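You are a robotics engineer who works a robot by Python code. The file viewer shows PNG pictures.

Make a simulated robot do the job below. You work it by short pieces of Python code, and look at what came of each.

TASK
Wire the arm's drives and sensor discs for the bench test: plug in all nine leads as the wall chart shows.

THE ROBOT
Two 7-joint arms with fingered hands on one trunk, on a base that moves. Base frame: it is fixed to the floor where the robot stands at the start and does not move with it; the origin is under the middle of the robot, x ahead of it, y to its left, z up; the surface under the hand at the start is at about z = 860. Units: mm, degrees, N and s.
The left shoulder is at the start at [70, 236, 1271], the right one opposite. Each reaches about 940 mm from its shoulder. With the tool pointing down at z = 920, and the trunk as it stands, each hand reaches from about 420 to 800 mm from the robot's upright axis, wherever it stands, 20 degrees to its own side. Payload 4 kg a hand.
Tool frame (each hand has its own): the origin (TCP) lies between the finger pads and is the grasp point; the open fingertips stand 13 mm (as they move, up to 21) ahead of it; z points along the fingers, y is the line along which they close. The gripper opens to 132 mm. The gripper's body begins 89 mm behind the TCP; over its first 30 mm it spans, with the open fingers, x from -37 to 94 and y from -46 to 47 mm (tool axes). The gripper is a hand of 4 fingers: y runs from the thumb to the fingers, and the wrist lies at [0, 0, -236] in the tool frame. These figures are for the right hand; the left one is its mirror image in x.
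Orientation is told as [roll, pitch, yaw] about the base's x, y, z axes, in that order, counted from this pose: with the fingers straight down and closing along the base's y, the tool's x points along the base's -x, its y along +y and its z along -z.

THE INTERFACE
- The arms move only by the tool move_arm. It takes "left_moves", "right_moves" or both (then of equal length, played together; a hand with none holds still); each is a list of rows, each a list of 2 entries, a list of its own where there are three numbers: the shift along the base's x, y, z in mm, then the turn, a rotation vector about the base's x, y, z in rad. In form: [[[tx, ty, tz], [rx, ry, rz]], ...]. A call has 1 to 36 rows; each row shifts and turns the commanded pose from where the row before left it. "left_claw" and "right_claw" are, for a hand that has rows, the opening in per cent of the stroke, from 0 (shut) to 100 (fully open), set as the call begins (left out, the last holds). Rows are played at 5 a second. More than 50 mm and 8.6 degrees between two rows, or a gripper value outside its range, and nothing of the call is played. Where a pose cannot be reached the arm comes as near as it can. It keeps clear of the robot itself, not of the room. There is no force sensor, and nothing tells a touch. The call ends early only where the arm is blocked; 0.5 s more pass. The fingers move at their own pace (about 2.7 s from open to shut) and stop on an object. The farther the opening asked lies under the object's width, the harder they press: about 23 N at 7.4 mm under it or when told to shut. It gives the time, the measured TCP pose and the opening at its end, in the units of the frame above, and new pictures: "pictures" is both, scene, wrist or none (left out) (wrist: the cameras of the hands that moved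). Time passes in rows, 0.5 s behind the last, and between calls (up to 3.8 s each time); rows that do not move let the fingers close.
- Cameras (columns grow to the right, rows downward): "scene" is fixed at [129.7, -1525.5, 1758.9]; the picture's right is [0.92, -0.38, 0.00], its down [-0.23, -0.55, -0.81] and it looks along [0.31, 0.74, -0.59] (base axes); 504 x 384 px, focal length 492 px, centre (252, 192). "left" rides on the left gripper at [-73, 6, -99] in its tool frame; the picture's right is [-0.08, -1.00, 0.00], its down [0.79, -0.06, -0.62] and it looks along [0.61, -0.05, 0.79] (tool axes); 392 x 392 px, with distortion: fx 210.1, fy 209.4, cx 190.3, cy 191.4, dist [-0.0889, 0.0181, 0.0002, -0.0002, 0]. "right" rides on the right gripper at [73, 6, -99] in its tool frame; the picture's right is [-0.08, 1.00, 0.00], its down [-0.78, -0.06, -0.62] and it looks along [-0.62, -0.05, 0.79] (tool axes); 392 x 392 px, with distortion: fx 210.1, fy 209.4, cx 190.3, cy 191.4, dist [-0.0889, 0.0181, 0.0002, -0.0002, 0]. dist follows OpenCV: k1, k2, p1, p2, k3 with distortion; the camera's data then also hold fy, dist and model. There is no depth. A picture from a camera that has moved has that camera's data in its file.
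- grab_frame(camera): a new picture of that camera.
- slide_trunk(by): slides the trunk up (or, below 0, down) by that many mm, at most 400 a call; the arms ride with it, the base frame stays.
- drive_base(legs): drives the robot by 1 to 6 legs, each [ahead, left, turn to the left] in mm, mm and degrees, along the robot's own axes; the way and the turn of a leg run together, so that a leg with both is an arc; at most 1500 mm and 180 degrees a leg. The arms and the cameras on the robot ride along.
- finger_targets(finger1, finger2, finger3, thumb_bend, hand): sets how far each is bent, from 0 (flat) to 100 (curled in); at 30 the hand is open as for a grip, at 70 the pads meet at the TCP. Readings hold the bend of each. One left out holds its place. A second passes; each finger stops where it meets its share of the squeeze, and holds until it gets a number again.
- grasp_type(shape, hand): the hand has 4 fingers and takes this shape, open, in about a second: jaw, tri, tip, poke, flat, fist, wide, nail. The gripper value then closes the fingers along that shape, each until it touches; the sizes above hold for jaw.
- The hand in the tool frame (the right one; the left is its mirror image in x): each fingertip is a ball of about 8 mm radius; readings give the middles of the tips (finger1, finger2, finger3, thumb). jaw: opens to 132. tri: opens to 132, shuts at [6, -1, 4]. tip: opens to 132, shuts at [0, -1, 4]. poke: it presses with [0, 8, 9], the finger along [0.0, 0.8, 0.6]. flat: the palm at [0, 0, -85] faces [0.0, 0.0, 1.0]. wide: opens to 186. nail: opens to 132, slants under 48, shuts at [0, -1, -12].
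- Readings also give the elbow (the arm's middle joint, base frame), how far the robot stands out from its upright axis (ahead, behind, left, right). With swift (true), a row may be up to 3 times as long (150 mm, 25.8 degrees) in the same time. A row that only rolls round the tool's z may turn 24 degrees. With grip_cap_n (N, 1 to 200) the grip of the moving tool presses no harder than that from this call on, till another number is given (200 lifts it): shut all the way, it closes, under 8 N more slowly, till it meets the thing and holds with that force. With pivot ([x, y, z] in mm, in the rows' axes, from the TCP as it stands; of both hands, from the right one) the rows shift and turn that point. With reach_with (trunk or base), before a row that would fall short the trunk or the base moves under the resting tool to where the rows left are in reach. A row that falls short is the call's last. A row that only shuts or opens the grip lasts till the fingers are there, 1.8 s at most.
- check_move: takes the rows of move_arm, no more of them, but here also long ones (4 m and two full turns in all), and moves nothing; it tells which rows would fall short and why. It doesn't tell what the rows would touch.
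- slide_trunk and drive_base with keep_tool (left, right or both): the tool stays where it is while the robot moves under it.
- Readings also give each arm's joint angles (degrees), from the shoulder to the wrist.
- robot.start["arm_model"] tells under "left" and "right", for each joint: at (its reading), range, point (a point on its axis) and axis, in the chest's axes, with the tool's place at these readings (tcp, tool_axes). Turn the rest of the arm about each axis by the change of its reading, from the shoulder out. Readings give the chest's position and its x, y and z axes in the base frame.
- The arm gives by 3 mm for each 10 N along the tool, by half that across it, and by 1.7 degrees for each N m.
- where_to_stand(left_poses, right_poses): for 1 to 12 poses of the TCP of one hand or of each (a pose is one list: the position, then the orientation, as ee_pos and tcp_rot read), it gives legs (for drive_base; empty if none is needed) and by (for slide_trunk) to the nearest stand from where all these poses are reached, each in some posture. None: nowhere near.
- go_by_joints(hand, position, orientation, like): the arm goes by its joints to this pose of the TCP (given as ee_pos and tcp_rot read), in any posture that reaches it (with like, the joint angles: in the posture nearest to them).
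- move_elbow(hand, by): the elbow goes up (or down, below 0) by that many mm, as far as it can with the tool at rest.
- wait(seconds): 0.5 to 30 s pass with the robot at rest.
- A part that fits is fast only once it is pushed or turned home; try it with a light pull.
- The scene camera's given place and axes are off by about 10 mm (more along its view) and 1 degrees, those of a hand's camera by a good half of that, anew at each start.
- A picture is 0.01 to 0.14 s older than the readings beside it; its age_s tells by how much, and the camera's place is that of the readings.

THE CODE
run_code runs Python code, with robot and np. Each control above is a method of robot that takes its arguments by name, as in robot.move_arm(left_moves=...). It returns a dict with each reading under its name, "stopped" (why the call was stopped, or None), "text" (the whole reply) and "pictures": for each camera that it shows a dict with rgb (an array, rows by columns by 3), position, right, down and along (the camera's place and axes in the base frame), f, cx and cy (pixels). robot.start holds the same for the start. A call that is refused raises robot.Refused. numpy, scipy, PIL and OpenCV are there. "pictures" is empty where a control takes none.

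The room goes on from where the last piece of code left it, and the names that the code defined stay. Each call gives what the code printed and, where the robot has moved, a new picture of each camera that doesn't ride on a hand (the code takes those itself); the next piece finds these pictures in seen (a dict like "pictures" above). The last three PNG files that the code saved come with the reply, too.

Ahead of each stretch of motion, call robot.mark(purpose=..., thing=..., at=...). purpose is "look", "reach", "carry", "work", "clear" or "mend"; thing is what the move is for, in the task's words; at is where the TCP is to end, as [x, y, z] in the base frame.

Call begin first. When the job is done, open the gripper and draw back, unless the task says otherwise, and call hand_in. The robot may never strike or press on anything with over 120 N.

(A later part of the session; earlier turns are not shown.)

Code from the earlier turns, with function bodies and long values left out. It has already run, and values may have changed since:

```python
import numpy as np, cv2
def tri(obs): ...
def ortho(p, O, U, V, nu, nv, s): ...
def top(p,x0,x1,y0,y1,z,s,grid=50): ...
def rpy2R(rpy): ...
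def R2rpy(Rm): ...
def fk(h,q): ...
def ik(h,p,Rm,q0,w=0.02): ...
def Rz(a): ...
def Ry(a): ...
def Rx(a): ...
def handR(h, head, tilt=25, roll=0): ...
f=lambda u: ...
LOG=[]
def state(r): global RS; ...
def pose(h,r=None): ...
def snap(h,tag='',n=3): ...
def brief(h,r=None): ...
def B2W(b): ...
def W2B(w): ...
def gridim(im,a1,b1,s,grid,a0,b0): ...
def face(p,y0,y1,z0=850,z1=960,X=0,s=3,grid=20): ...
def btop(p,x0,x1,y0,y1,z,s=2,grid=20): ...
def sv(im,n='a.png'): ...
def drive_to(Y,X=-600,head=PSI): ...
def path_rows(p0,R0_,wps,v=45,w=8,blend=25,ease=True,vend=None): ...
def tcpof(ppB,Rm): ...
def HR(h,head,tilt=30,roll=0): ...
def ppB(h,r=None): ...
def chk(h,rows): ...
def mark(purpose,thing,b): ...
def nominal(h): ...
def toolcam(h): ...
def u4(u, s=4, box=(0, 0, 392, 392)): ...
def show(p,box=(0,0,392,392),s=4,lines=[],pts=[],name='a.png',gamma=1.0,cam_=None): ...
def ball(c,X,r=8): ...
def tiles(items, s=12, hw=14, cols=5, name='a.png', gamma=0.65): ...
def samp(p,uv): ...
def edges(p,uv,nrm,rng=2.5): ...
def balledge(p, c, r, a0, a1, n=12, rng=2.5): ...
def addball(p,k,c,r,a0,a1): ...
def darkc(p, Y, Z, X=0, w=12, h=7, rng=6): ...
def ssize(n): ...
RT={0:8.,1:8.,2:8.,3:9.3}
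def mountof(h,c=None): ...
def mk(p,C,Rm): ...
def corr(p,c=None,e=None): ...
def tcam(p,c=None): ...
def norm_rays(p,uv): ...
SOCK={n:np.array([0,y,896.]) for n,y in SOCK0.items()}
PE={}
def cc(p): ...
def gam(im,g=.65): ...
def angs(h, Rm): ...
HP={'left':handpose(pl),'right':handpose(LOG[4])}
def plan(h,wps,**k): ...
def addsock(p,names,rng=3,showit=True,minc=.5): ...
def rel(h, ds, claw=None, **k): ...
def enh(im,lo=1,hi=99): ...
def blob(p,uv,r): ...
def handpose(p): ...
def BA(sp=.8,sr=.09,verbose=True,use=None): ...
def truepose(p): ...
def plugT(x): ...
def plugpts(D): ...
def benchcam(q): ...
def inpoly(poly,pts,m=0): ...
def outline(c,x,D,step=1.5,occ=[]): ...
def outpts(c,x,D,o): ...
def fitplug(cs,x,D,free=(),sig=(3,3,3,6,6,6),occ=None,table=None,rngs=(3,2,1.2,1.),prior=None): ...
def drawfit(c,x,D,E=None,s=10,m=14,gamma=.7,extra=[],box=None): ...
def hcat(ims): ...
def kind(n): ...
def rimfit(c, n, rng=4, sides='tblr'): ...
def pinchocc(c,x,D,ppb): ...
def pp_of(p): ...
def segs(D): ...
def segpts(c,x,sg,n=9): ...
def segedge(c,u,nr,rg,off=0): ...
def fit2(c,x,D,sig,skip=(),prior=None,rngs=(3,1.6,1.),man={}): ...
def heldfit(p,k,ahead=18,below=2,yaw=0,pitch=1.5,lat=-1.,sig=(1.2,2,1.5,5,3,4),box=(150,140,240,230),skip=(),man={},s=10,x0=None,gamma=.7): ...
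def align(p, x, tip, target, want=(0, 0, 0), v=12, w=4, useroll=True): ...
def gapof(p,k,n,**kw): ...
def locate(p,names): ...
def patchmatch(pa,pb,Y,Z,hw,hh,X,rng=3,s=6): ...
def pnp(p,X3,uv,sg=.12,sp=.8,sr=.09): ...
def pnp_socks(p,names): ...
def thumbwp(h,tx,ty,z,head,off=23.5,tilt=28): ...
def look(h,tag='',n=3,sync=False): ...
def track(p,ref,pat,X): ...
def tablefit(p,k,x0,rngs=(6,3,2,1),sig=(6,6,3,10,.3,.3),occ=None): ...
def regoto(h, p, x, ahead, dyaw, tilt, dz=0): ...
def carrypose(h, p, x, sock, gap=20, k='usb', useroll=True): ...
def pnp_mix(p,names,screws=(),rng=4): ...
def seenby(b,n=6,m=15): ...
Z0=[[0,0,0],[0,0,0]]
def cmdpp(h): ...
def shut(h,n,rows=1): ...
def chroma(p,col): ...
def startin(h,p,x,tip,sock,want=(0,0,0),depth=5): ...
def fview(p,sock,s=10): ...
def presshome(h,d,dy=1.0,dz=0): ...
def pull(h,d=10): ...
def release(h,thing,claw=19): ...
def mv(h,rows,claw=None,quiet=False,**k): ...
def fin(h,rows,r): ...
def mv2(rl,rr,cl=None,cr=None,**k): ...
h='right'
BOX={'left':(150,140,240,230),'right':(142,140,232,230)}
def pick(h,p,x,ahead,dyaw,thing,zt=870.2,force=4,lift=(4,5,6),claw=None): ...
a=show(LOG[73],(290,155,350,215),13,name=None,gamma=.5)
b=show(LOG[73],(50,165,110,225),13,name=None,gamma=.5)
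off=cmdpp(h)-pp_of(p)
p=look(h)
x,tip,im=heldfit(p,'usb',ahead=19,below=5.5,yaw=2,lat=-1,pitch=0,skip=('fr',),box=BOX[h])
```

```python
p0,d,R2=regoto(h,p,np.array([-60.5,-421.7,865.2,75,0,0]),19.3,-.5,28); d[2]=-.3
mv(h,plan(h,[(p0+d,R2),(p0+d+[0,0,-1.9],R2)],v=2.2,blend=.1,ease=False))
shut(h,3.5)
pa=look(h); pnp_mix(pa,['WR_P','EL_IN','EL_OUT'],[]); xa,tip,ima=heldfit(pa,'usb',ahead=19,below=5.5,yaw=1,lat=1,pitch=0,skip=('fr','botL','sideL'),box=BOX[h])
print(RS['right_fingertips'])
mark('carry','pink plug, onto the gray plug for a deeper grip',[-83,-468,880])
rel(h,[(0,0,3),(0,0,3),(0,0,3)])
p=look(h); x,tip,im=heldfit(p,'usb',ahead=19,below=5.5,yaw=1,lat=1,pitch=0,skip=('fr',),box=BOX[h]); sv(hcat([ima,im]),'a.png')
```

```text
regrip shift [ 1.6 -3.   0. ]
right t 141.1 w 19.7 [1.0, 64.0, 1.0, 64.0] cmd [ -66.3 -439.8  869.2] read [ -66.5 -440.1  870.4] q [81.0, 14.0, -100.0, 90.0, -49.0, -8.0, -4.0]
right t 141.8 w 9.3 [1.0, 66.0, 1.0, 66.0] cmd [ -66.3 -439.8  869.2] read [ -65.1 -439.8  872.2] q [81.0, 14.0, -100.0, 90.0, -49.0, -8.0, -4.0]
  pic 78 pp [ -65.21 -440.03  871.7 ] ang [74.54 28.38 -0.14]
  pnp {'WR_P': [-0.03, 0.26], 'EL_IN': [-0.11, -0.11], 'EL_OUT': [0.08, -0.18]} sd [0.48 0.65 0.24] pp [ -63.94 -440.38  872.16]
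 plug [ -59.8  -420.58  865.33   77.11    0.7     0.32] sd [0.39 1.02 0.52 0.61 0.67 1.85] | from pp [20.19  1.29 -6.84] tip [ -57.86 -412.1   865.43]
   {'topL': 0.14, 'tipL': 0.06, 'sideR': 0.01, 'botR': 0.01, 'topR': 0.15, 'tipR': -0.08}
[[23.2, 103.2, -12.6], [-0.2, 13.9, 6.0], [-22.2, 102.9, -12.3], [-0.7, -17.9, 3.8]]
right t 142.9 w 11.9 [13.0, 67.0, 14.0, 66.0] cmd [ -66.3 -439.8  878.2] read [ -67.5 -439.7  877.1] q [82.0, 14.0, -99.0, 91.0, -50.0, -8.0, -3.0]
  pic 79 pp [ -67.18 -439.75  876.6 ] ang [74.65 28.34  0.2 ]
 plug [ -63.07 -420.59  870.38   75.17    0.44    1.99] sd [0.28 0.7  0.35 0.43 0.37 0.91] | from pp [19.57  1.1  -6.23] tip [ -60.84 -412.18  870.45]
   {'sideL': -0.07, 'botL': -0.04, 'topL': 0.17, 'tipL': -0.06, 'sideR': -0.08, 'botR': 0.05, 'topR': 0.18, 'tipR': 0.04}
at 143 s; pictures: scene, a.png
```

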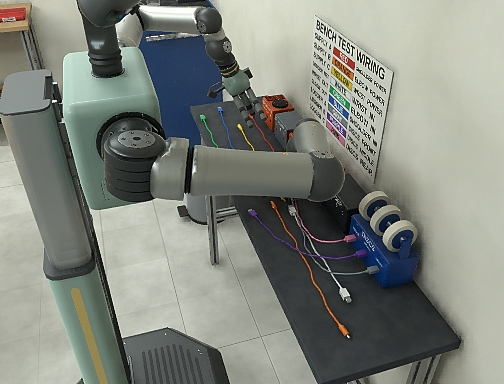

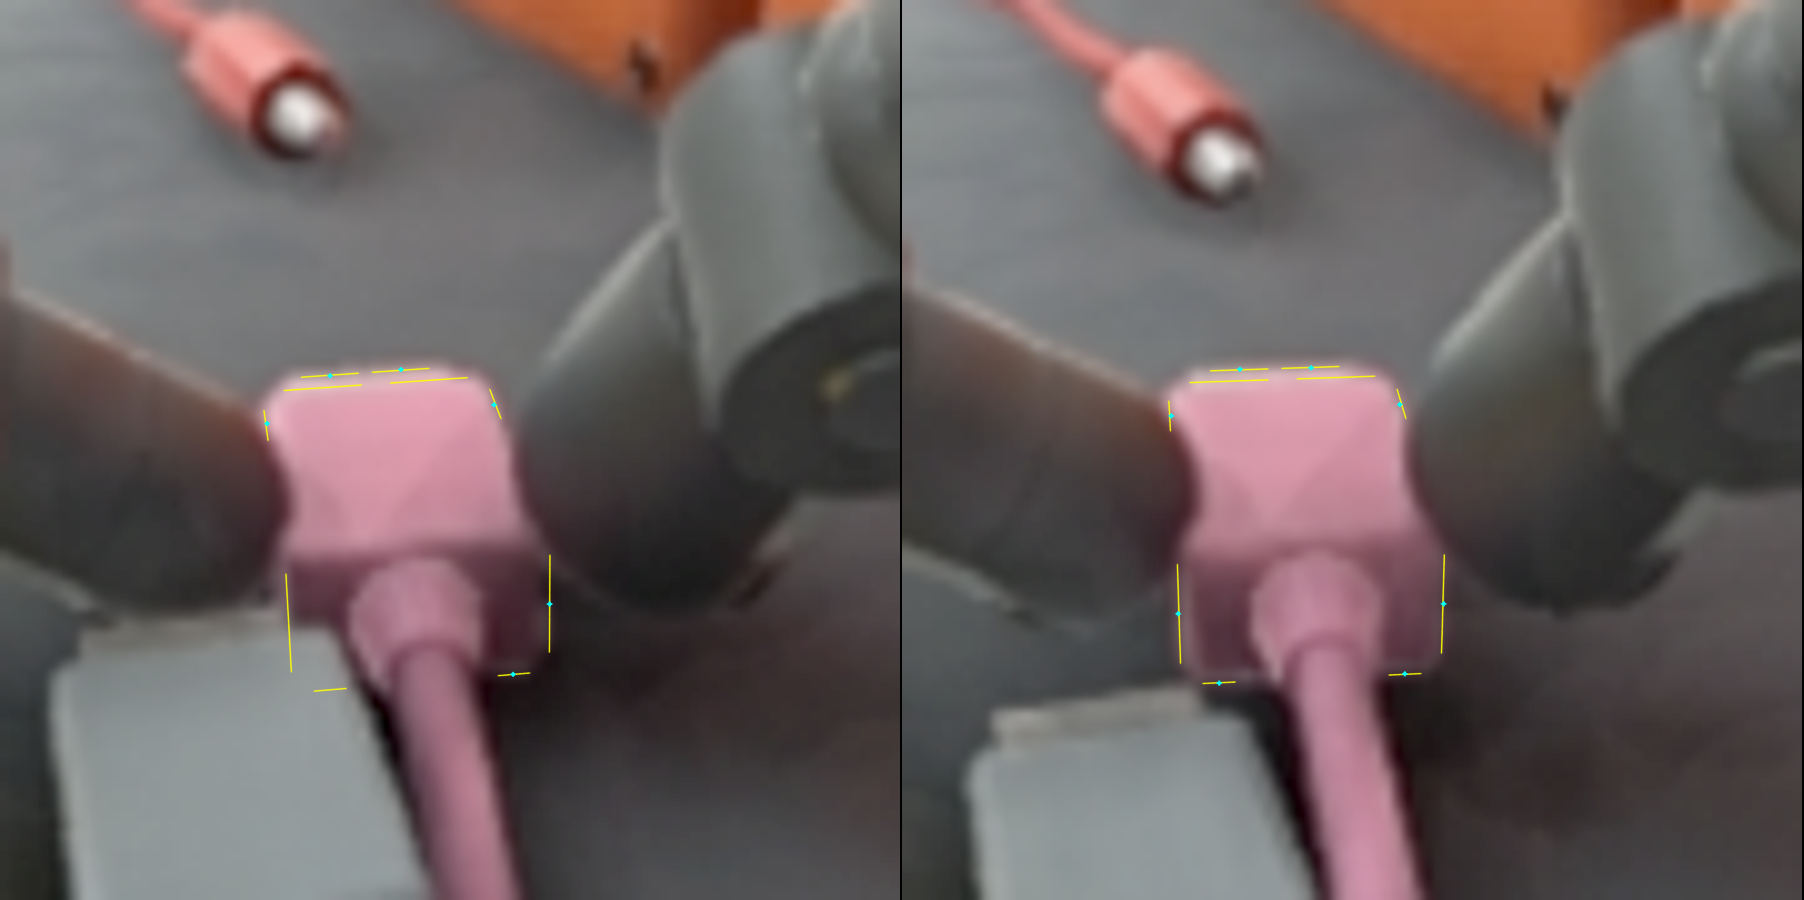

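```python
sv(gam(btop(cc(p),-105,-55,-490,-430,869.9,s=14,grid=5)),'b.png'); print(cmdpp(h)-pp_of(p))
```

```text
[ 0.89420588 -0.00691621  1.59529664]
at 143 s; pictures: b.png
```

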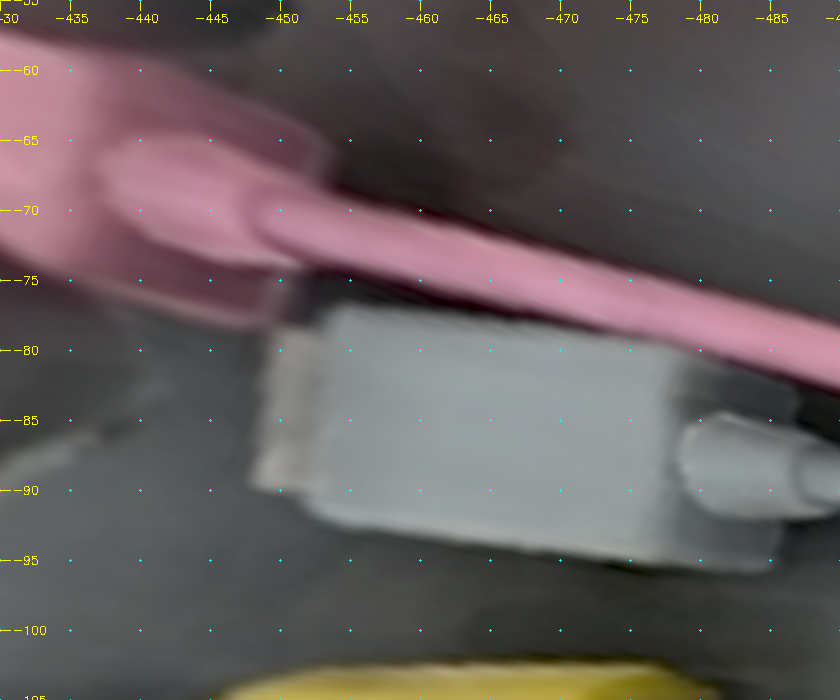

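```python
p0=cmdpp(h); g=p0+[-17.1,-22.5,0]; Rn=HR(h,78,28)
mv(h,plan(h,[(np.r_[p0[:2],886],HP[h][1]),(np.r_[g[:2],886],Rn),(np.r_[g[:2],881],Rn)],v=9,blend=2,ease=False)+[[[0,0,-2],[0,0,0]]]*3)
p=look(h); x,tip,im=heldfit(p,'usb',ahead=19.5,below=3.5,yaw=1,lat=1,pitch=0,skip=('fr',),box=BOX[h]); sv(hcat([im,show(p,(122,110,252,240),7,gamma=.7,name=None)]),'a.png')
```

```text
right t 144.9 w 12.6 [12.0, 67.0, 14.0, 66.0] cmd [ -83.4 -462.3  875. ] read [ -84.1 -461.4  878.4] q [82.0, 18.0, -101.0, 95.0, -49.0, -7.0, -5.0]
  pic 80 pp [ -83.27 -460.92  878.18] ang [78.12 28.23  0.19]
 plug [ -80.44 -440.49  874.9    78.24    1.27    1.8 ] sd [0.26 0.79 0.37 0.45 0.51 1.3 ] | from pp [20.57  1.44 -3.27] tip [ -78.67 -431.98  875.09]
   {'sideL': 0.15, 'botL': 0.21, 'topL': -0.06, 'tipL': 0.25, 'sideR': 0.27, 'botR': -0.17, 'topR': -0.05, 'tipR': -0.26}
at 145 s; pictures: scene, a.png
```

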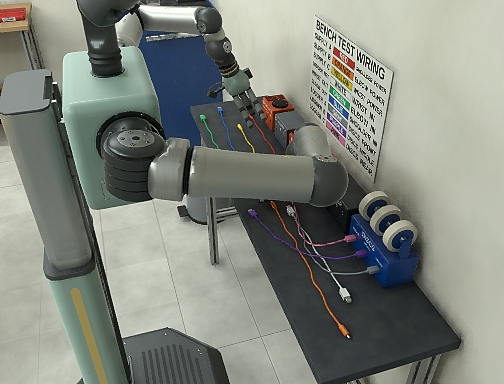

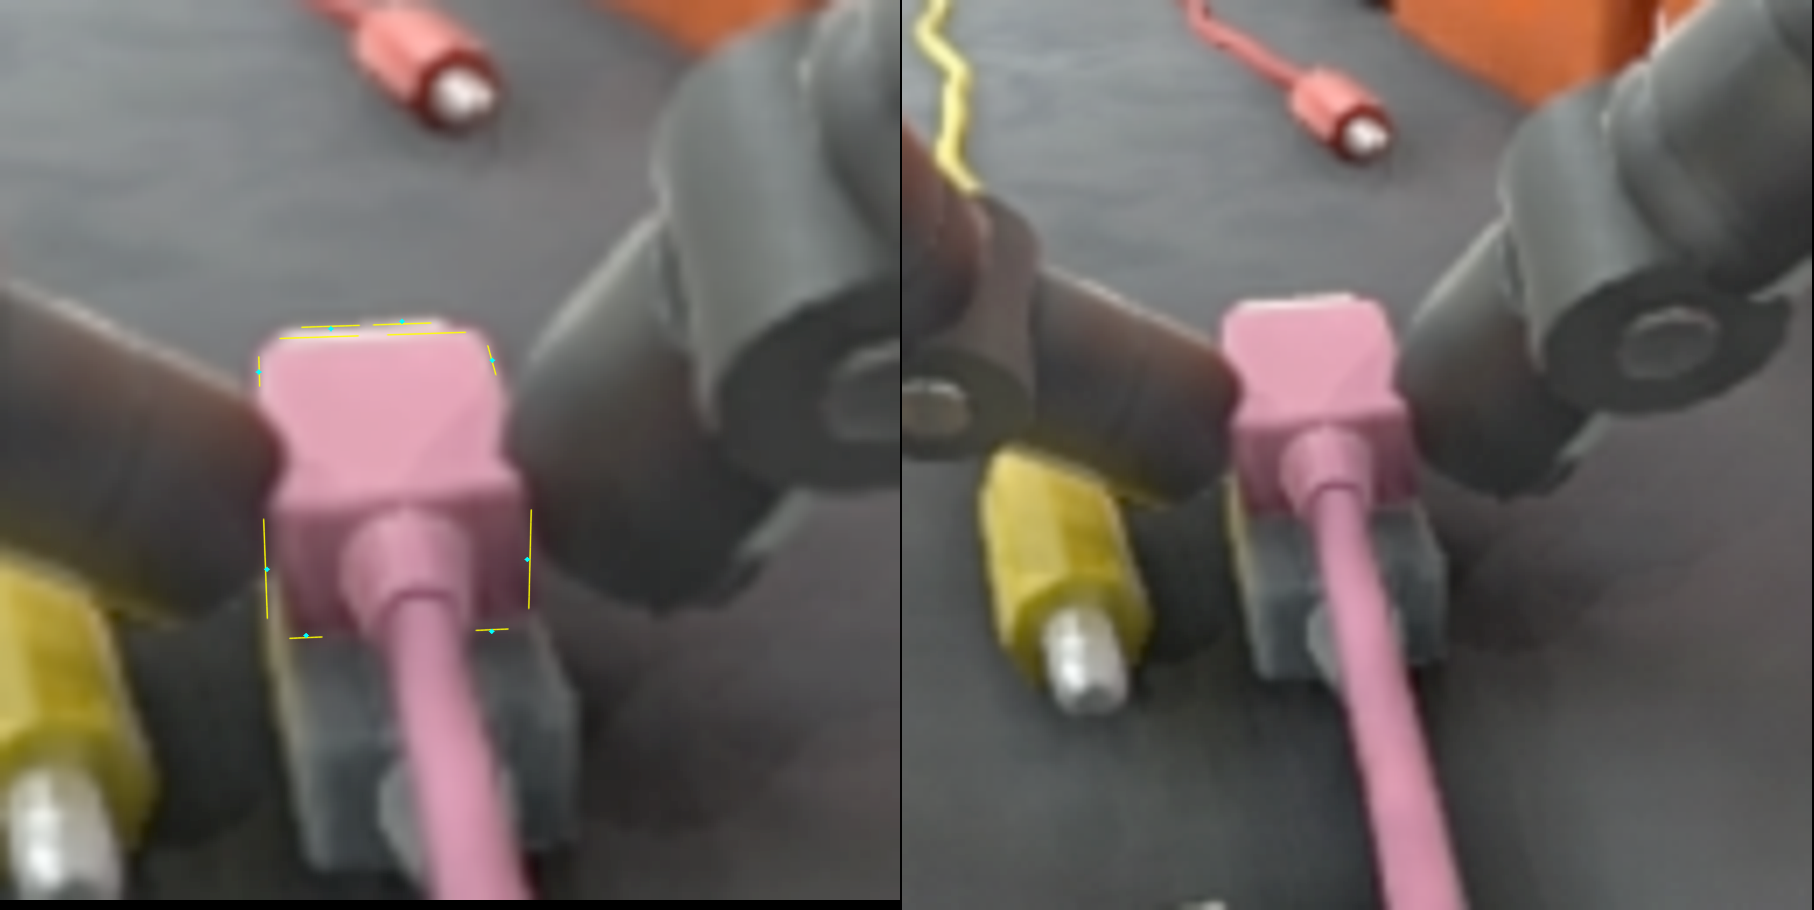

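```python
rel(h,[(0,0,-.6),(0,0,0)],0,grip_cap_n=25)
mark('carry','pink lead plug to LOGGER C',SOCK['C']+[-50,0,3])
rel(h,[(0,0,7),(-2,-3,9),(-4,-6,9)])
r=state(robot.finger_targets(hand=h,finger1=0,finger3=0)); print(r[h+'_bend'],r[h+'_fingertips'])
p=look(h); x,tip,im=heldfit(p,'usb',ahead=20.5,below=2.8,yaw=0,lat=1.4,pitch=0,skip=('fr',),box=BOX[h]); sv(im,'a.png')
g,R2=carrypose(h,p,x,'C',gap=20); print(g,angs(h,R2))
rows=plan(h,[(np.array([-115,-520,920]),HR(h,55,28)),(np.array([-105,-610,920]),HR(h,15,28)),(g+[-18,0,5],R2),(g,R2)],v=28,w=7); chk(h,rows)
```

```text
right t 145.8 w 12.5 [15.0, 68.0, 23.0, 66.0] cmd [ -83.4 -462.3  874.4] read [ -83.6 -461.6  876.3] q [82.0, 18.0, -101.0, 95.0, -49.0, -7.0, -6.0]
right t 146.8 w 11.4 [24.0, 67.0, 27.0, 66.0] cmd [ -89.4 -471.3  899.4] read [ -89.5 -469.3  900.9] q [84.0, 20.0, -99.0, 99.0, -51.0, -6.0, -3.0]
[1.0, 67.0, 3.0, 66.0] [[23.3, 102.5, -13.0], [0.9, 13.6, 4.7], [-23.5, 99.6, -9.1], [0.0, -14.8, 2.9]]
  pic 81 pp [ -89.81 -469.19  899.06] ang [78.07 28.    0.24]
 plug [ -85.88 -447.07  895.12   76.11    0.73   -4.43] sd [0.29 1.   0.46 0.94 0.46 1.14] | from pp [22.46  0.72 -3.95] tip [ -83.79 -438.62  895.23]
   {'sideL': 0.54, 'botL': -0.06, 'topL': -0.08, 'tipL': 0.01, 'sideR': 0.71, 'botR': 0.04, 'topR': -0.09, 'tipR': 0.01}
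[ -52.97146614 -644.17228117  904.29507182] [ 1.96719422 27.42342659  4.69320272]
13 every row is in reach
right fingertips at the last pose, as now bent (base frame): [[668.0, -533.0, 918.0], [692.0, -624.0, 905.0], [709.0, -540.0, 936.0], [690.0, -652.0, 904.0]]
at 148 s; pictures: scene, a.png
```

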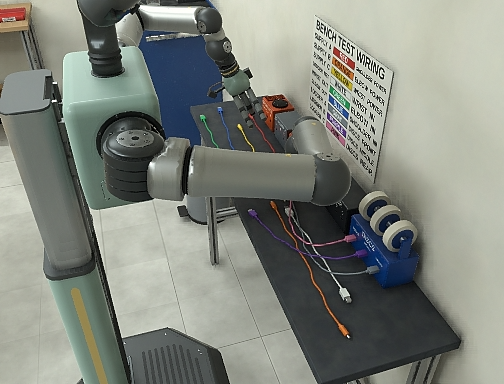

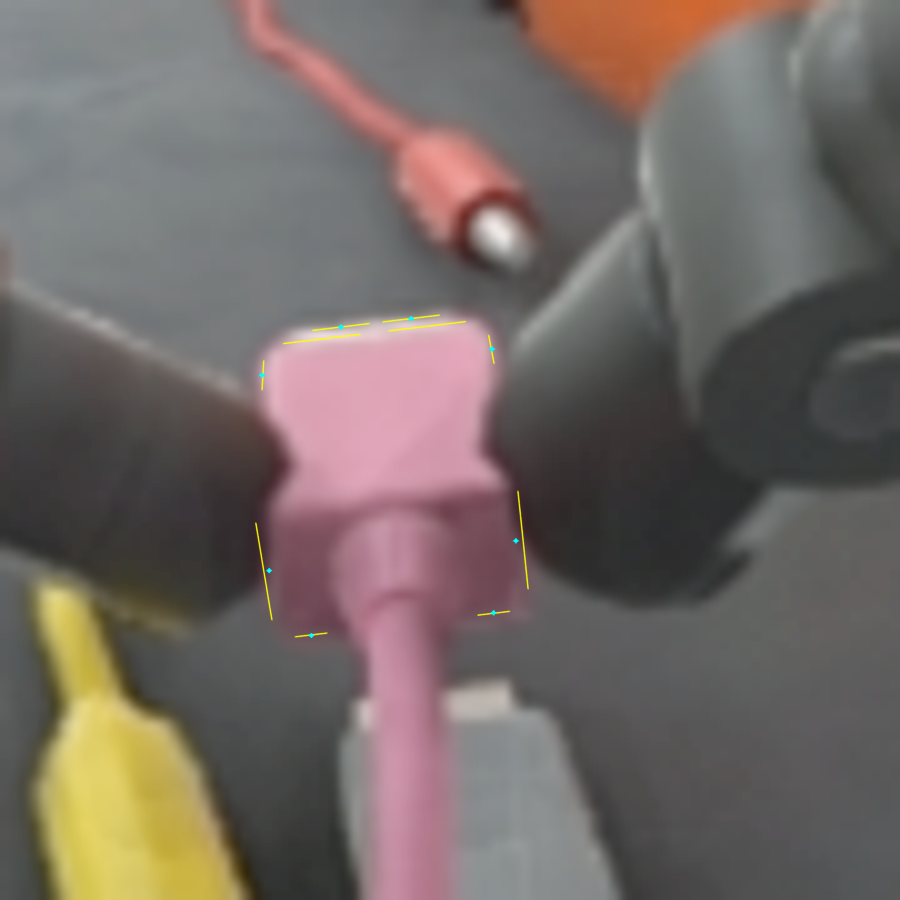

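```python
mv(h,rows)
p=look(h); pnp_mix(p,['C','B','A','NET'],['scL','scD'])
x,tip,im=heldfit(p,'usb',ahead=20.8,below=3.1,yaw=-2,lat=.7,pitch=0,sig=(.8,1.2,1.5,3,2,3),box=BOX[h]); sv(im,'b.png'); sv(show(p,s=3,gamma=.75,name=None),'a.png')
```

```text
right t 150.9 w 106.9 [0.0, 67.0, 0.0, 66.0] cmd [ -53.  -644.2  904.3] read [ -54.9 -644.6  904.4] q [91.0, 31.0, -106.0, 115.0, -66.0, -32.0, 80.0]
  pic 82 pp [ -54.6  -644.69  904.05] ang [ 1.88 27.39  4.55]
  pnp {'C': [0.02, -0.3], 'A': [-0.01, -0.04], 'NET': [0.0, 0.16], 'scD': [-0.01, 0.26]} sd [0.25 0.15 0.17] pp [ -53.37 -644.78  905.09]
 plug [ -32.4  -643.    901.46    0.6     1.45    1.69] sd [0.67 0.18 0.32 0.55 0.35 0.89] | from pp [21.02  1.09 -3.63] tip [ -23.71 -642.91  901.68]
   {'sideL': 0.27, 'botL': 0.07, 'topL': -0.27, 'tipL': 0.03, 'frL': 0.53, 'sideR': 0.25, 'botR': -0.07, 'topR': -0.21, 'tipR': -0.06}
at 151 s; pictures: scene, b.png, a.png
```

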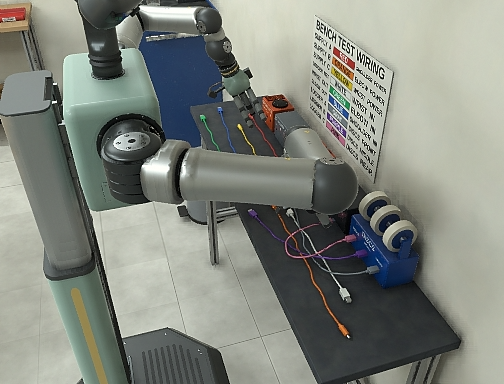

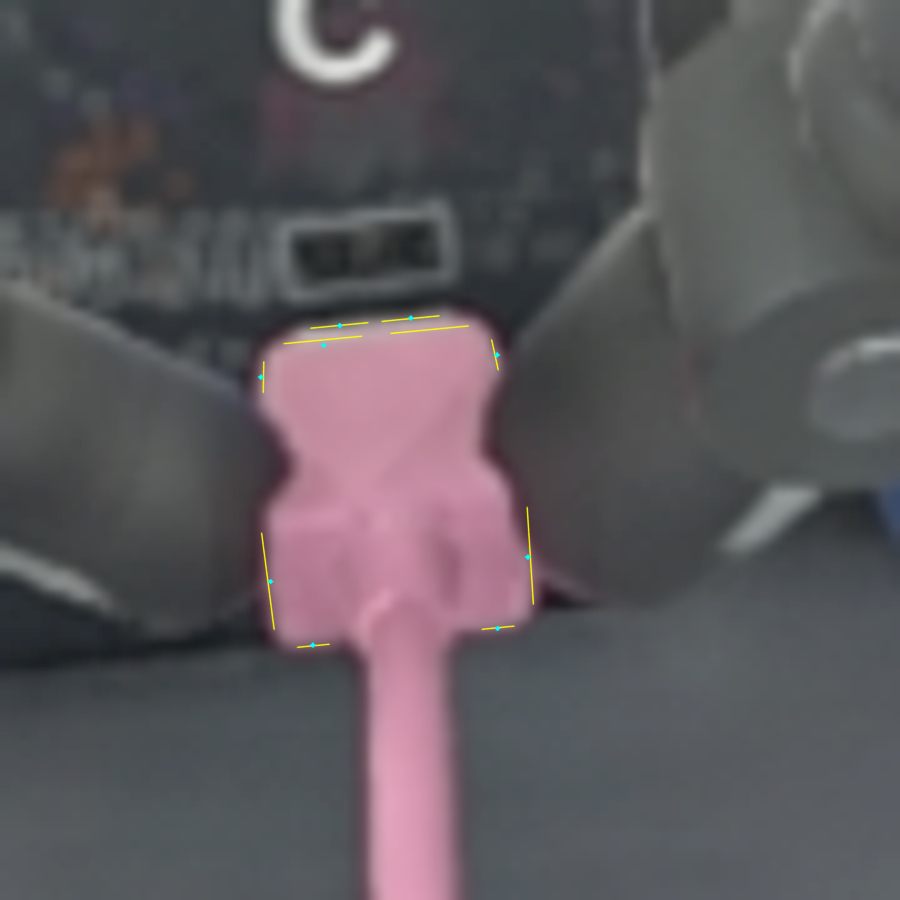

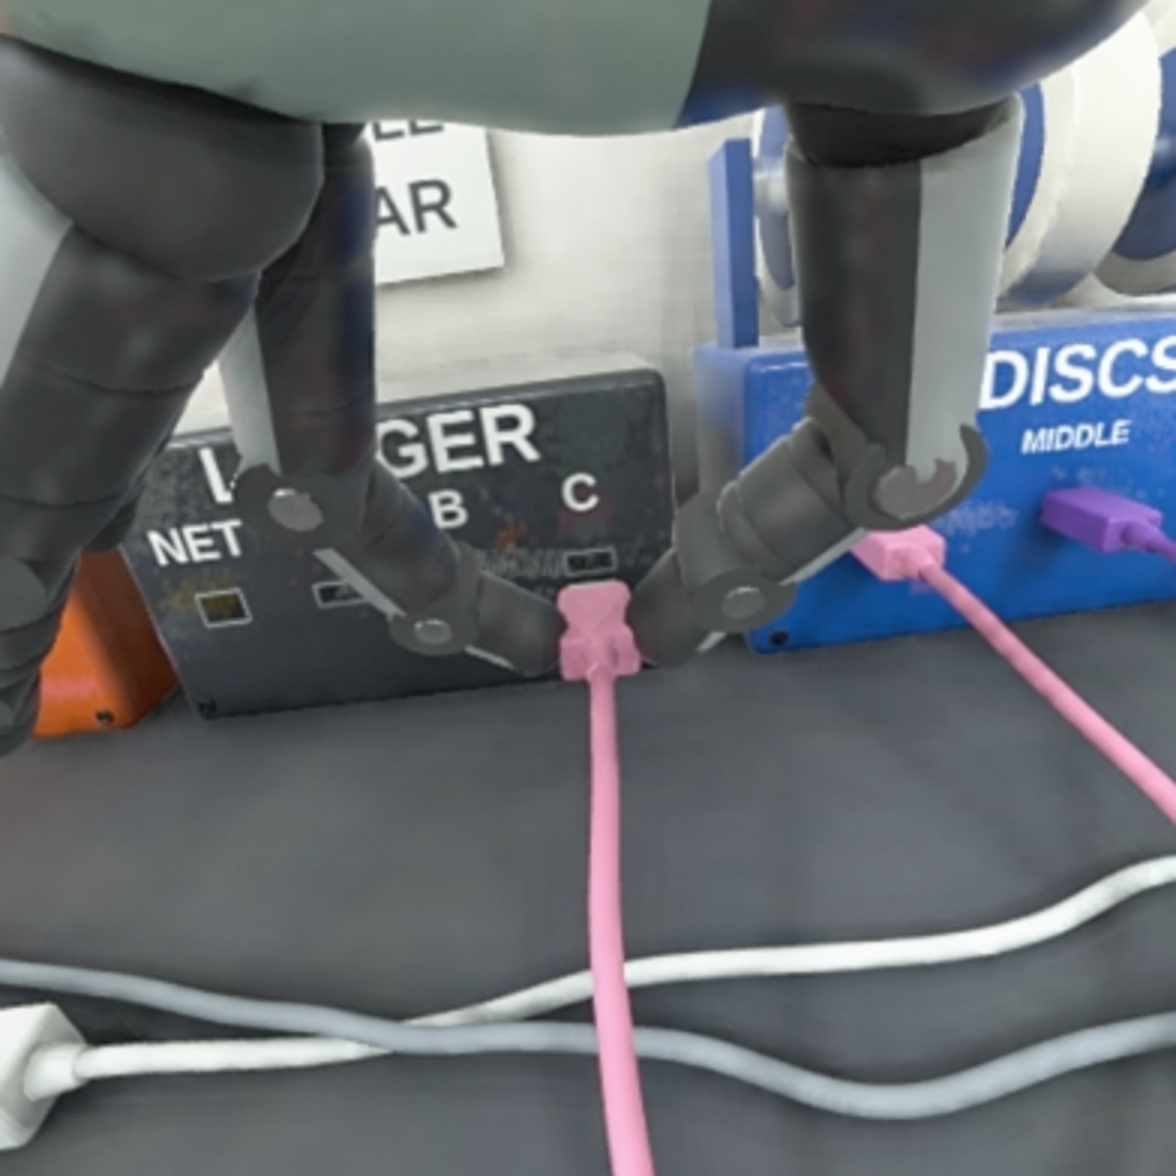

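```python
mark('work','pink lead plug into LOGGER C',SOCK['C']+[-21,0,3])
ref=p; c0=cmdpp(h)
startin(h,p,x,tip,'C',want=(0,.5,.3))
pat=[(-642.4,921,7,7),(-606.4,921,6,7),(-612,938,10,7),(-534,920,13,6),(-534.4,900.2,9,7),(-783.5,920,16,5)]
p=look(h); track(p,ref,pat,-1.9)
print('moved',(pp_of(p)-pp_of(ref)).round(2),'cmd',(cmdpp(h)-c0).round(2))
x,tip,im=heldfit(p,'usb',ahead=20.5,below=3.3,yaw=-1.3,lat=1,pitch=0,sig=(.8,1.2,1.5,3,2,3),skip=('tip',),box=BOX[h])
sv(hcat([im,fview(p,'C')]),'b.png')
```

```text
tip shift [17.81  0.56 -1.49] turn [-1.39  0.94 -0.63]
right t 153.3 w 106.9 [0.0, 67.0, 0.0, 66.0] cmd [ -26.1 -643.2  903.3] read [ -28.2 -642.6  903.3] q [91.0, 29.0, -105.0, 109.0, -66.0, -29.0, 76.0]
  pic 83 pp [ -28.78 -642.79  902.22] ang [ 1.53 26.18  3.5 ]
  tracked 4 rms 0.06 pp [ -28.29 -643.35  903.38]
moved [25.08  1.44 -1.71] cmd [26.85  0.97 -0.96]
 plug [  -7.25 -642.23  900.24   -0.89    3.2    -0.04] sd [0.66 0.12 0.32 0.42 0.73 0.9 ] | from pp [21.07  0.56 -3.14] tip [   1.44 -642.36  900.72]
   {'sideL': 0.2, 'botL': -0.01, 'topL': -0.05, 'frL': 0.05, 'sideR': 0.21, 'botR': -0.02, 'topR': -0.06, 'frR': -0.14}
at 153 s; pictures: scene, b.png
```

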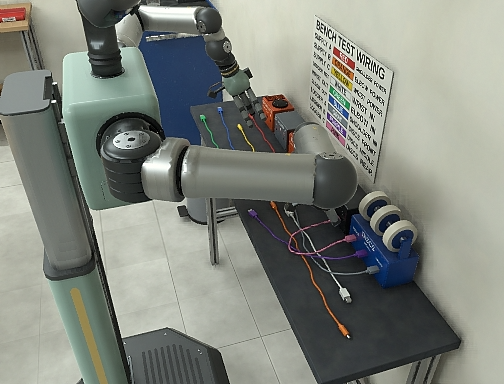

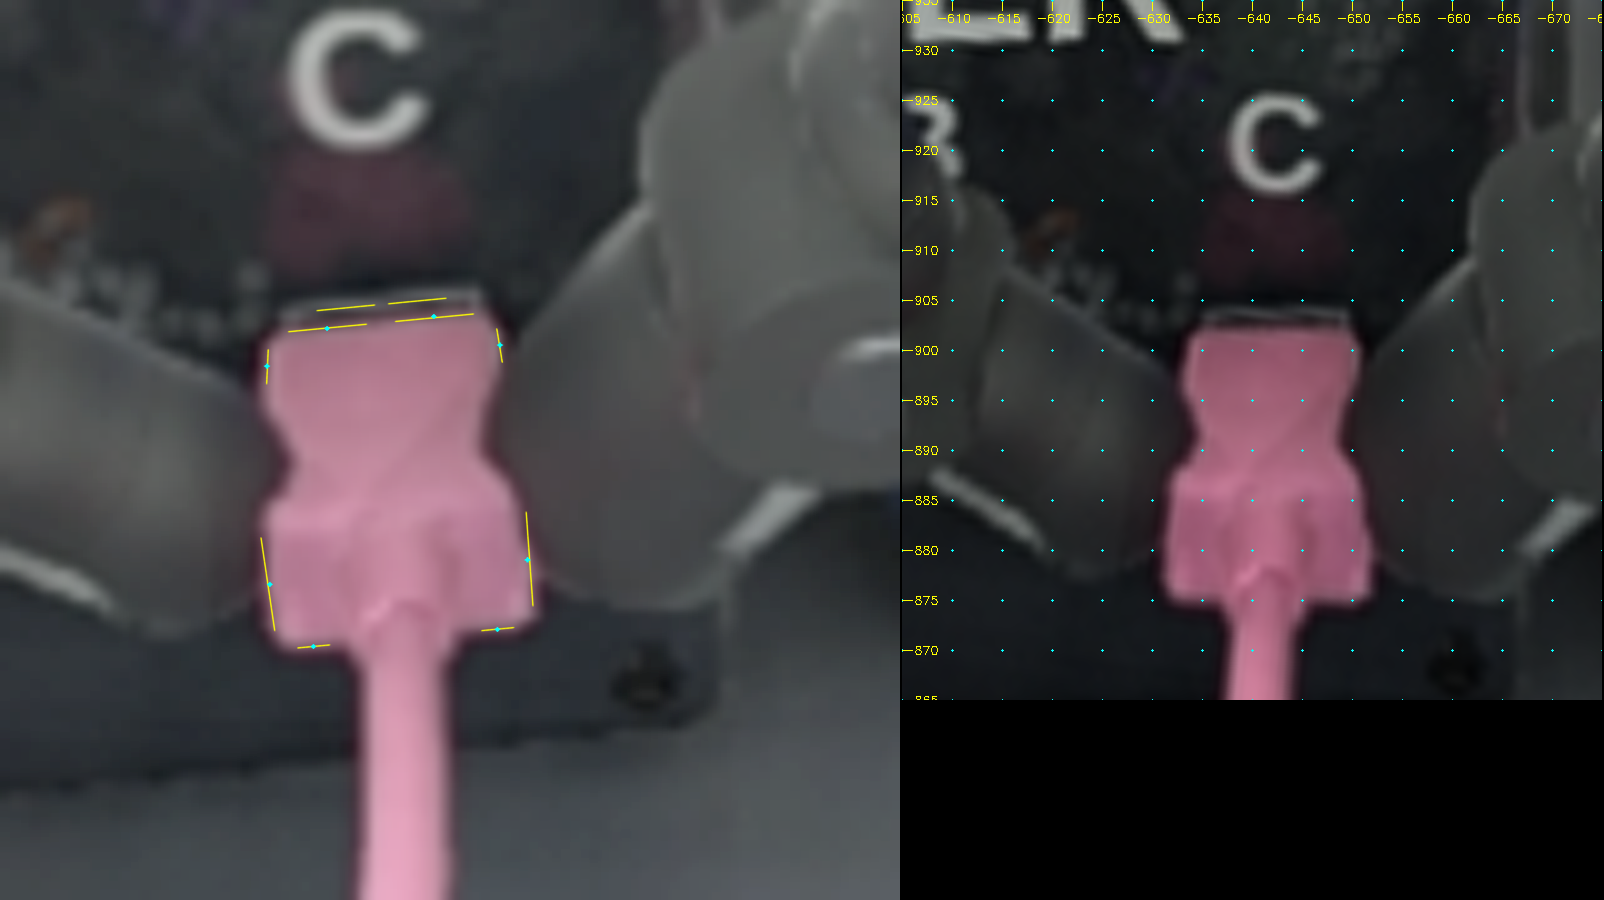

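```python
presshome(h,13,dz=.9)
p=look(h); track(p,ref,pat,-1.9)
print('moved',(pp_of(p)-pp_of(ref)).round(2),'cmd',(cmdpp(h)-c0).round(2))
x,tip,im=heldfit(p,'usb',ahead=19,below=3.,yaw=-1.3,lat=1,pitch=0,sig=(.8,1.2,1.5,3,2,3),skip=('tip',),box=BOX[h])
sv(hcat([im,fview(p,'C')]),'b.png')
```

```text
right t 155.2 w 106.8 [0.0, 67.0, 0.0, 66.0] cmd [ -13.1 -644.2  904.2] read [ -19.7 -642.3  902.7] q [90.0, 29.0, -105.0, 106.0, -65.0, -28.0, 73.0]
  pic 84 pp [ -20.36 -642.93  903.3 ] ang [ 1.73 25.87  3.37]
  tracked 4 rms 0.06 pp [ -19.13 -644.05  904.66]
moved [34.25  0.74 -0.43] cmd [39.85 -0.03 -0.06]
 plug [  -0.38 -642.33  900.14    0.15    0.04   -0.79] sd [0.67 0.34 0.36 0.85 0.65 0.96] | from pp [18.79  1.15 -4.52] tip [   8.32 -642.31  900.14]
   {'sideL': -0.2, 'botL': 0.0, 'topL': 0.49, 'frL': -0.08, 'sideR': -0.2, 'botR': 0.0, 'topR': 0.57, 'frR': -0.07}
at 155 s; pictures: scene, b.png
```

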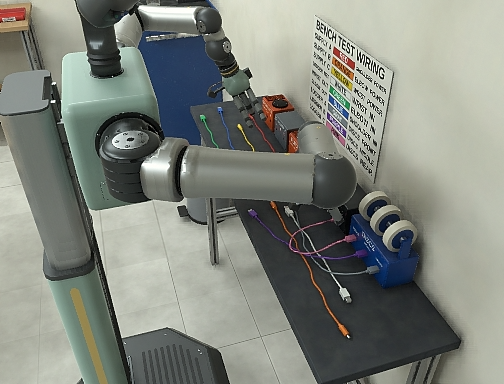

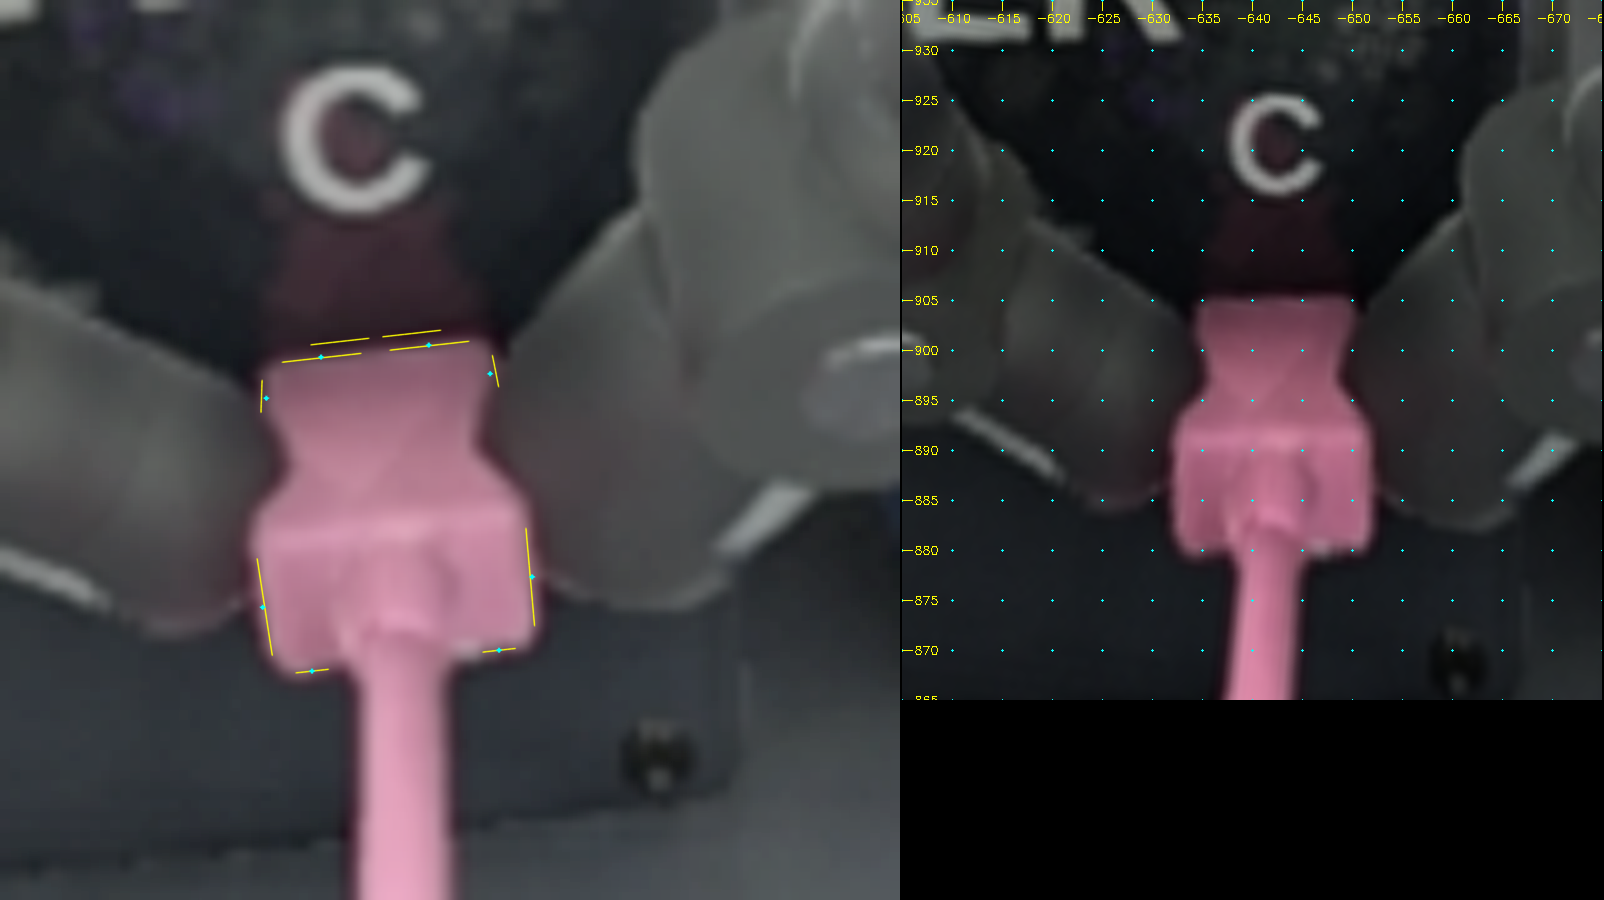

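```python
rel(h,[(1,0,-.6),(1,0,-.6),(0,0,0)])
p=look(h); track(p,ref,pat,-1.9); print('moved',(pp_of(p)-pp_of(ref)).round(2),'cmd',(cmdpp(h)-c0).round(2)); f1=fview(p,'C')
pull(h,10)
p=look(h); track(p,ref,pat,-1.9); print('moved',(pp_of(p)-pp_of(ref)).round(2),'cmd',(cmdpp(h)-c0).round(2))
sv(hcat([f1,fview(p,'C')]),'b.png')
```

```text
right t 156.5 w 106.8 [0.0, 67.0, 1.0, 66.0] cmd [ -11.1 -644.2  903. ] read [ -17.  -642.7  904.3] q [90.0, 29.0, -105.0, 106.0, -65.0, -28.0, 73.0]
  pic 85 pp [ -17.7 -642.9  903.2] ang [ 1.86 26.14  3.3 ]
  tracked 4 rms 0.06 pp [ -18.06 -643.84  904.01]
moved [35.31  0.94 -1.08] cmd [41.85 -0.03 -1.26]
right t 157.7 w 107.0 [0.0, 67.0, 0.0, 66.0] cmd [ -21.1 -643.2  903. ] read [ -20.2 -642.5  903.3] q [90.0, 29.0, -105.0, 108.0, -65.0, -29.0, 74.0]
  pic 86 pp [ -20.79 -642.93  902.36] ang [ 1.44 26.53  3.41]
  tracked 4 rms 0.09 pp [ -19.89 -643.86  903.86]
moved [33.49  0.93 -1.23] cmd [31.85  0.97 -1.26]
at 158 s; pictures: scene, b.png
```

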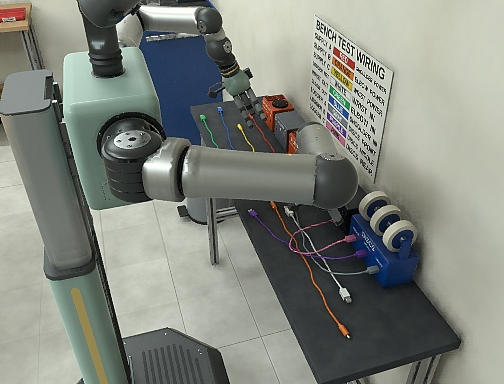

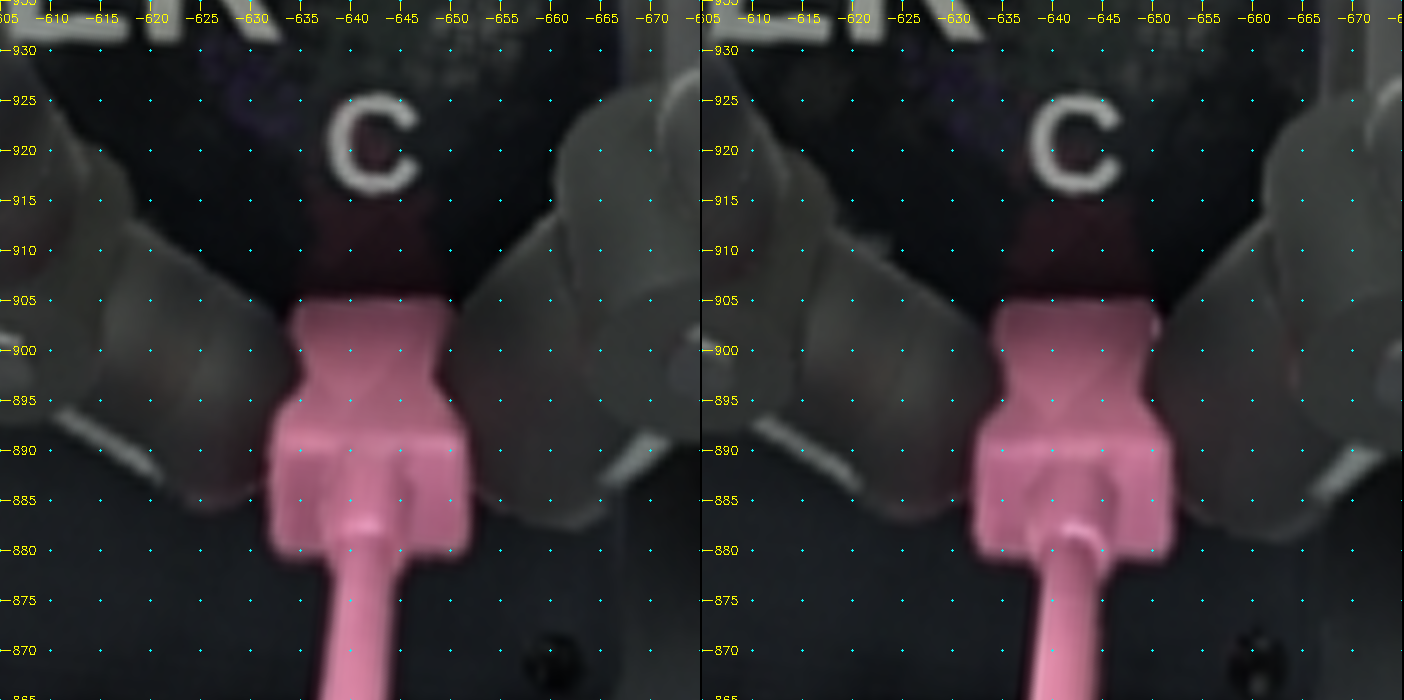

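```python
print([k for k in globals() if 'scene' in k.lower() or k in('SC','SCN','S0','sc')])
def scene(n=6):
    ps=[robot.grab_frame(camera='scene')['pictures']['scene'] for _ in range(n)]; q=dict(ps[0]); q['rgb']=np.mean([a['rgb'] for a in ps],0).round().astype(np.uint8); return q
sc_=scene()
sv(gam(btop(sc_,-260,0,-1050,-400,866,s=2.4,grid=20)),'a.png')
sv(gam(btop(cc(LOG[72]),-260,-60,-620,-380,866,s=4,grid=20)),'b.png')
```

```text
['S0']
at 158 s; pictures: a.png, b.png
```

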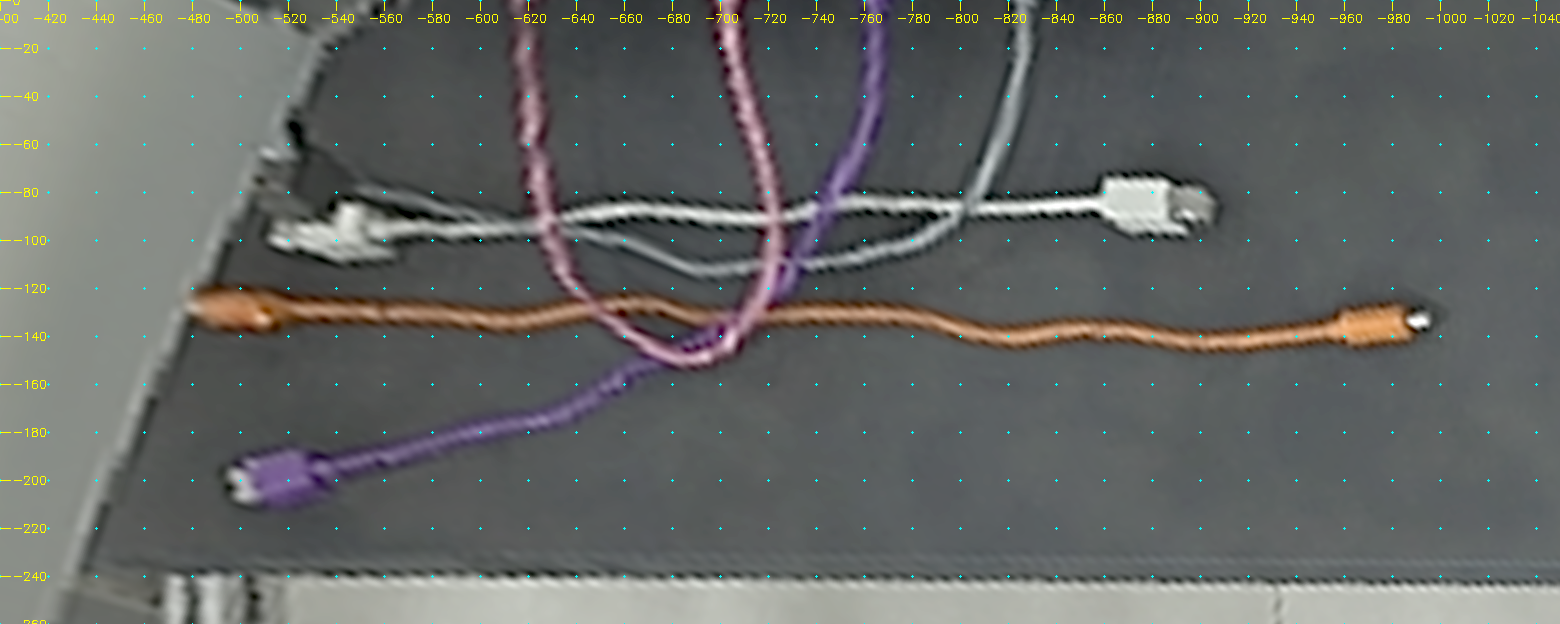

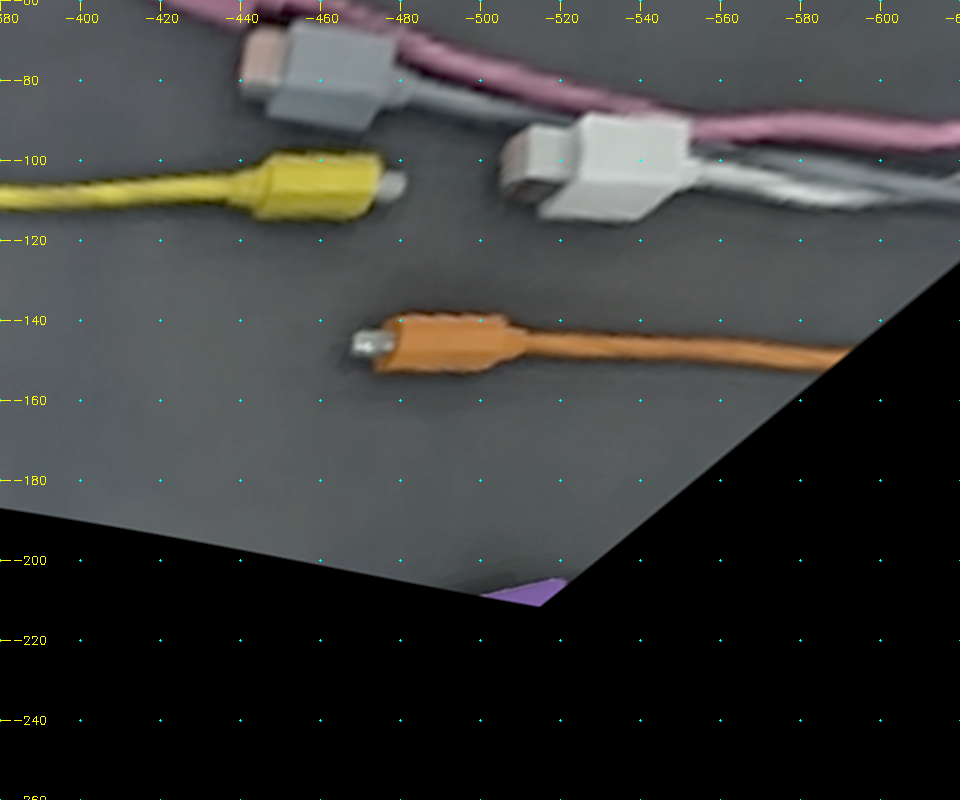

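```python
p0=cmdpp(h); keep=HP[h]
wp=[(p0+[-60,25,55],HR(h,20,28)),(np.array([-180,-565,945]),HR(h,75,28)),(np.array([-210,-536,902]),HR(h,100,28))]
t=chk(h,plan(h,[(p0+[-14,0,24],HP[h][1])]+wp))
assert 'every row' in t
release(h,'pink lead plug in LOGGER C')
mark('reach','purple lead, left plug',wp[-1][0])
mv(h,plan(h,wp),15)
p=look(h)
sv(show(p,s=3,gamma=.75,name=None),'a.png')
sv(gam(btop(cc(p),-240,-190,-540,-470,869.9,s=14,grid=5)),'b.png'); print(cmdpp(h)-pp_of(p))
```

```text
15 every row is in reach
right fingertips at the last pose, as now bent (base frame): [[442.0, -556.0, 906.0], [529.0, -519.0, 901.0], [439.0, -515.0, 927.0], [557.0, -517.0, 903.0]]
right t 159.6 w 25.8 [1.0, 62.0, 0.0, 62.0] cmd [ -35.1 -643.2  927. ] read [ -36.2 -643.3  926. ] q [93.0, 29.0, -105.0, 112.0, -69.0, -28.0, 80.0]
right t 162.9 w 20.4 [1.0, 64.0, 2.0, 64.0] cmd [-210. -536.  902.] read [-212.2 -536.   903.1] q [89.0, 32.0, -106.0, 121.0, -48.0, -2.0, -16.0]
  pic 87 pp [-212.46 -535.5   902.76] ang [100.07  27.96  -0.  ]
[ 2.46041924 -0.49575926 -0.75936901]
at 163 s; pictures: scene, a.png, b.png
```

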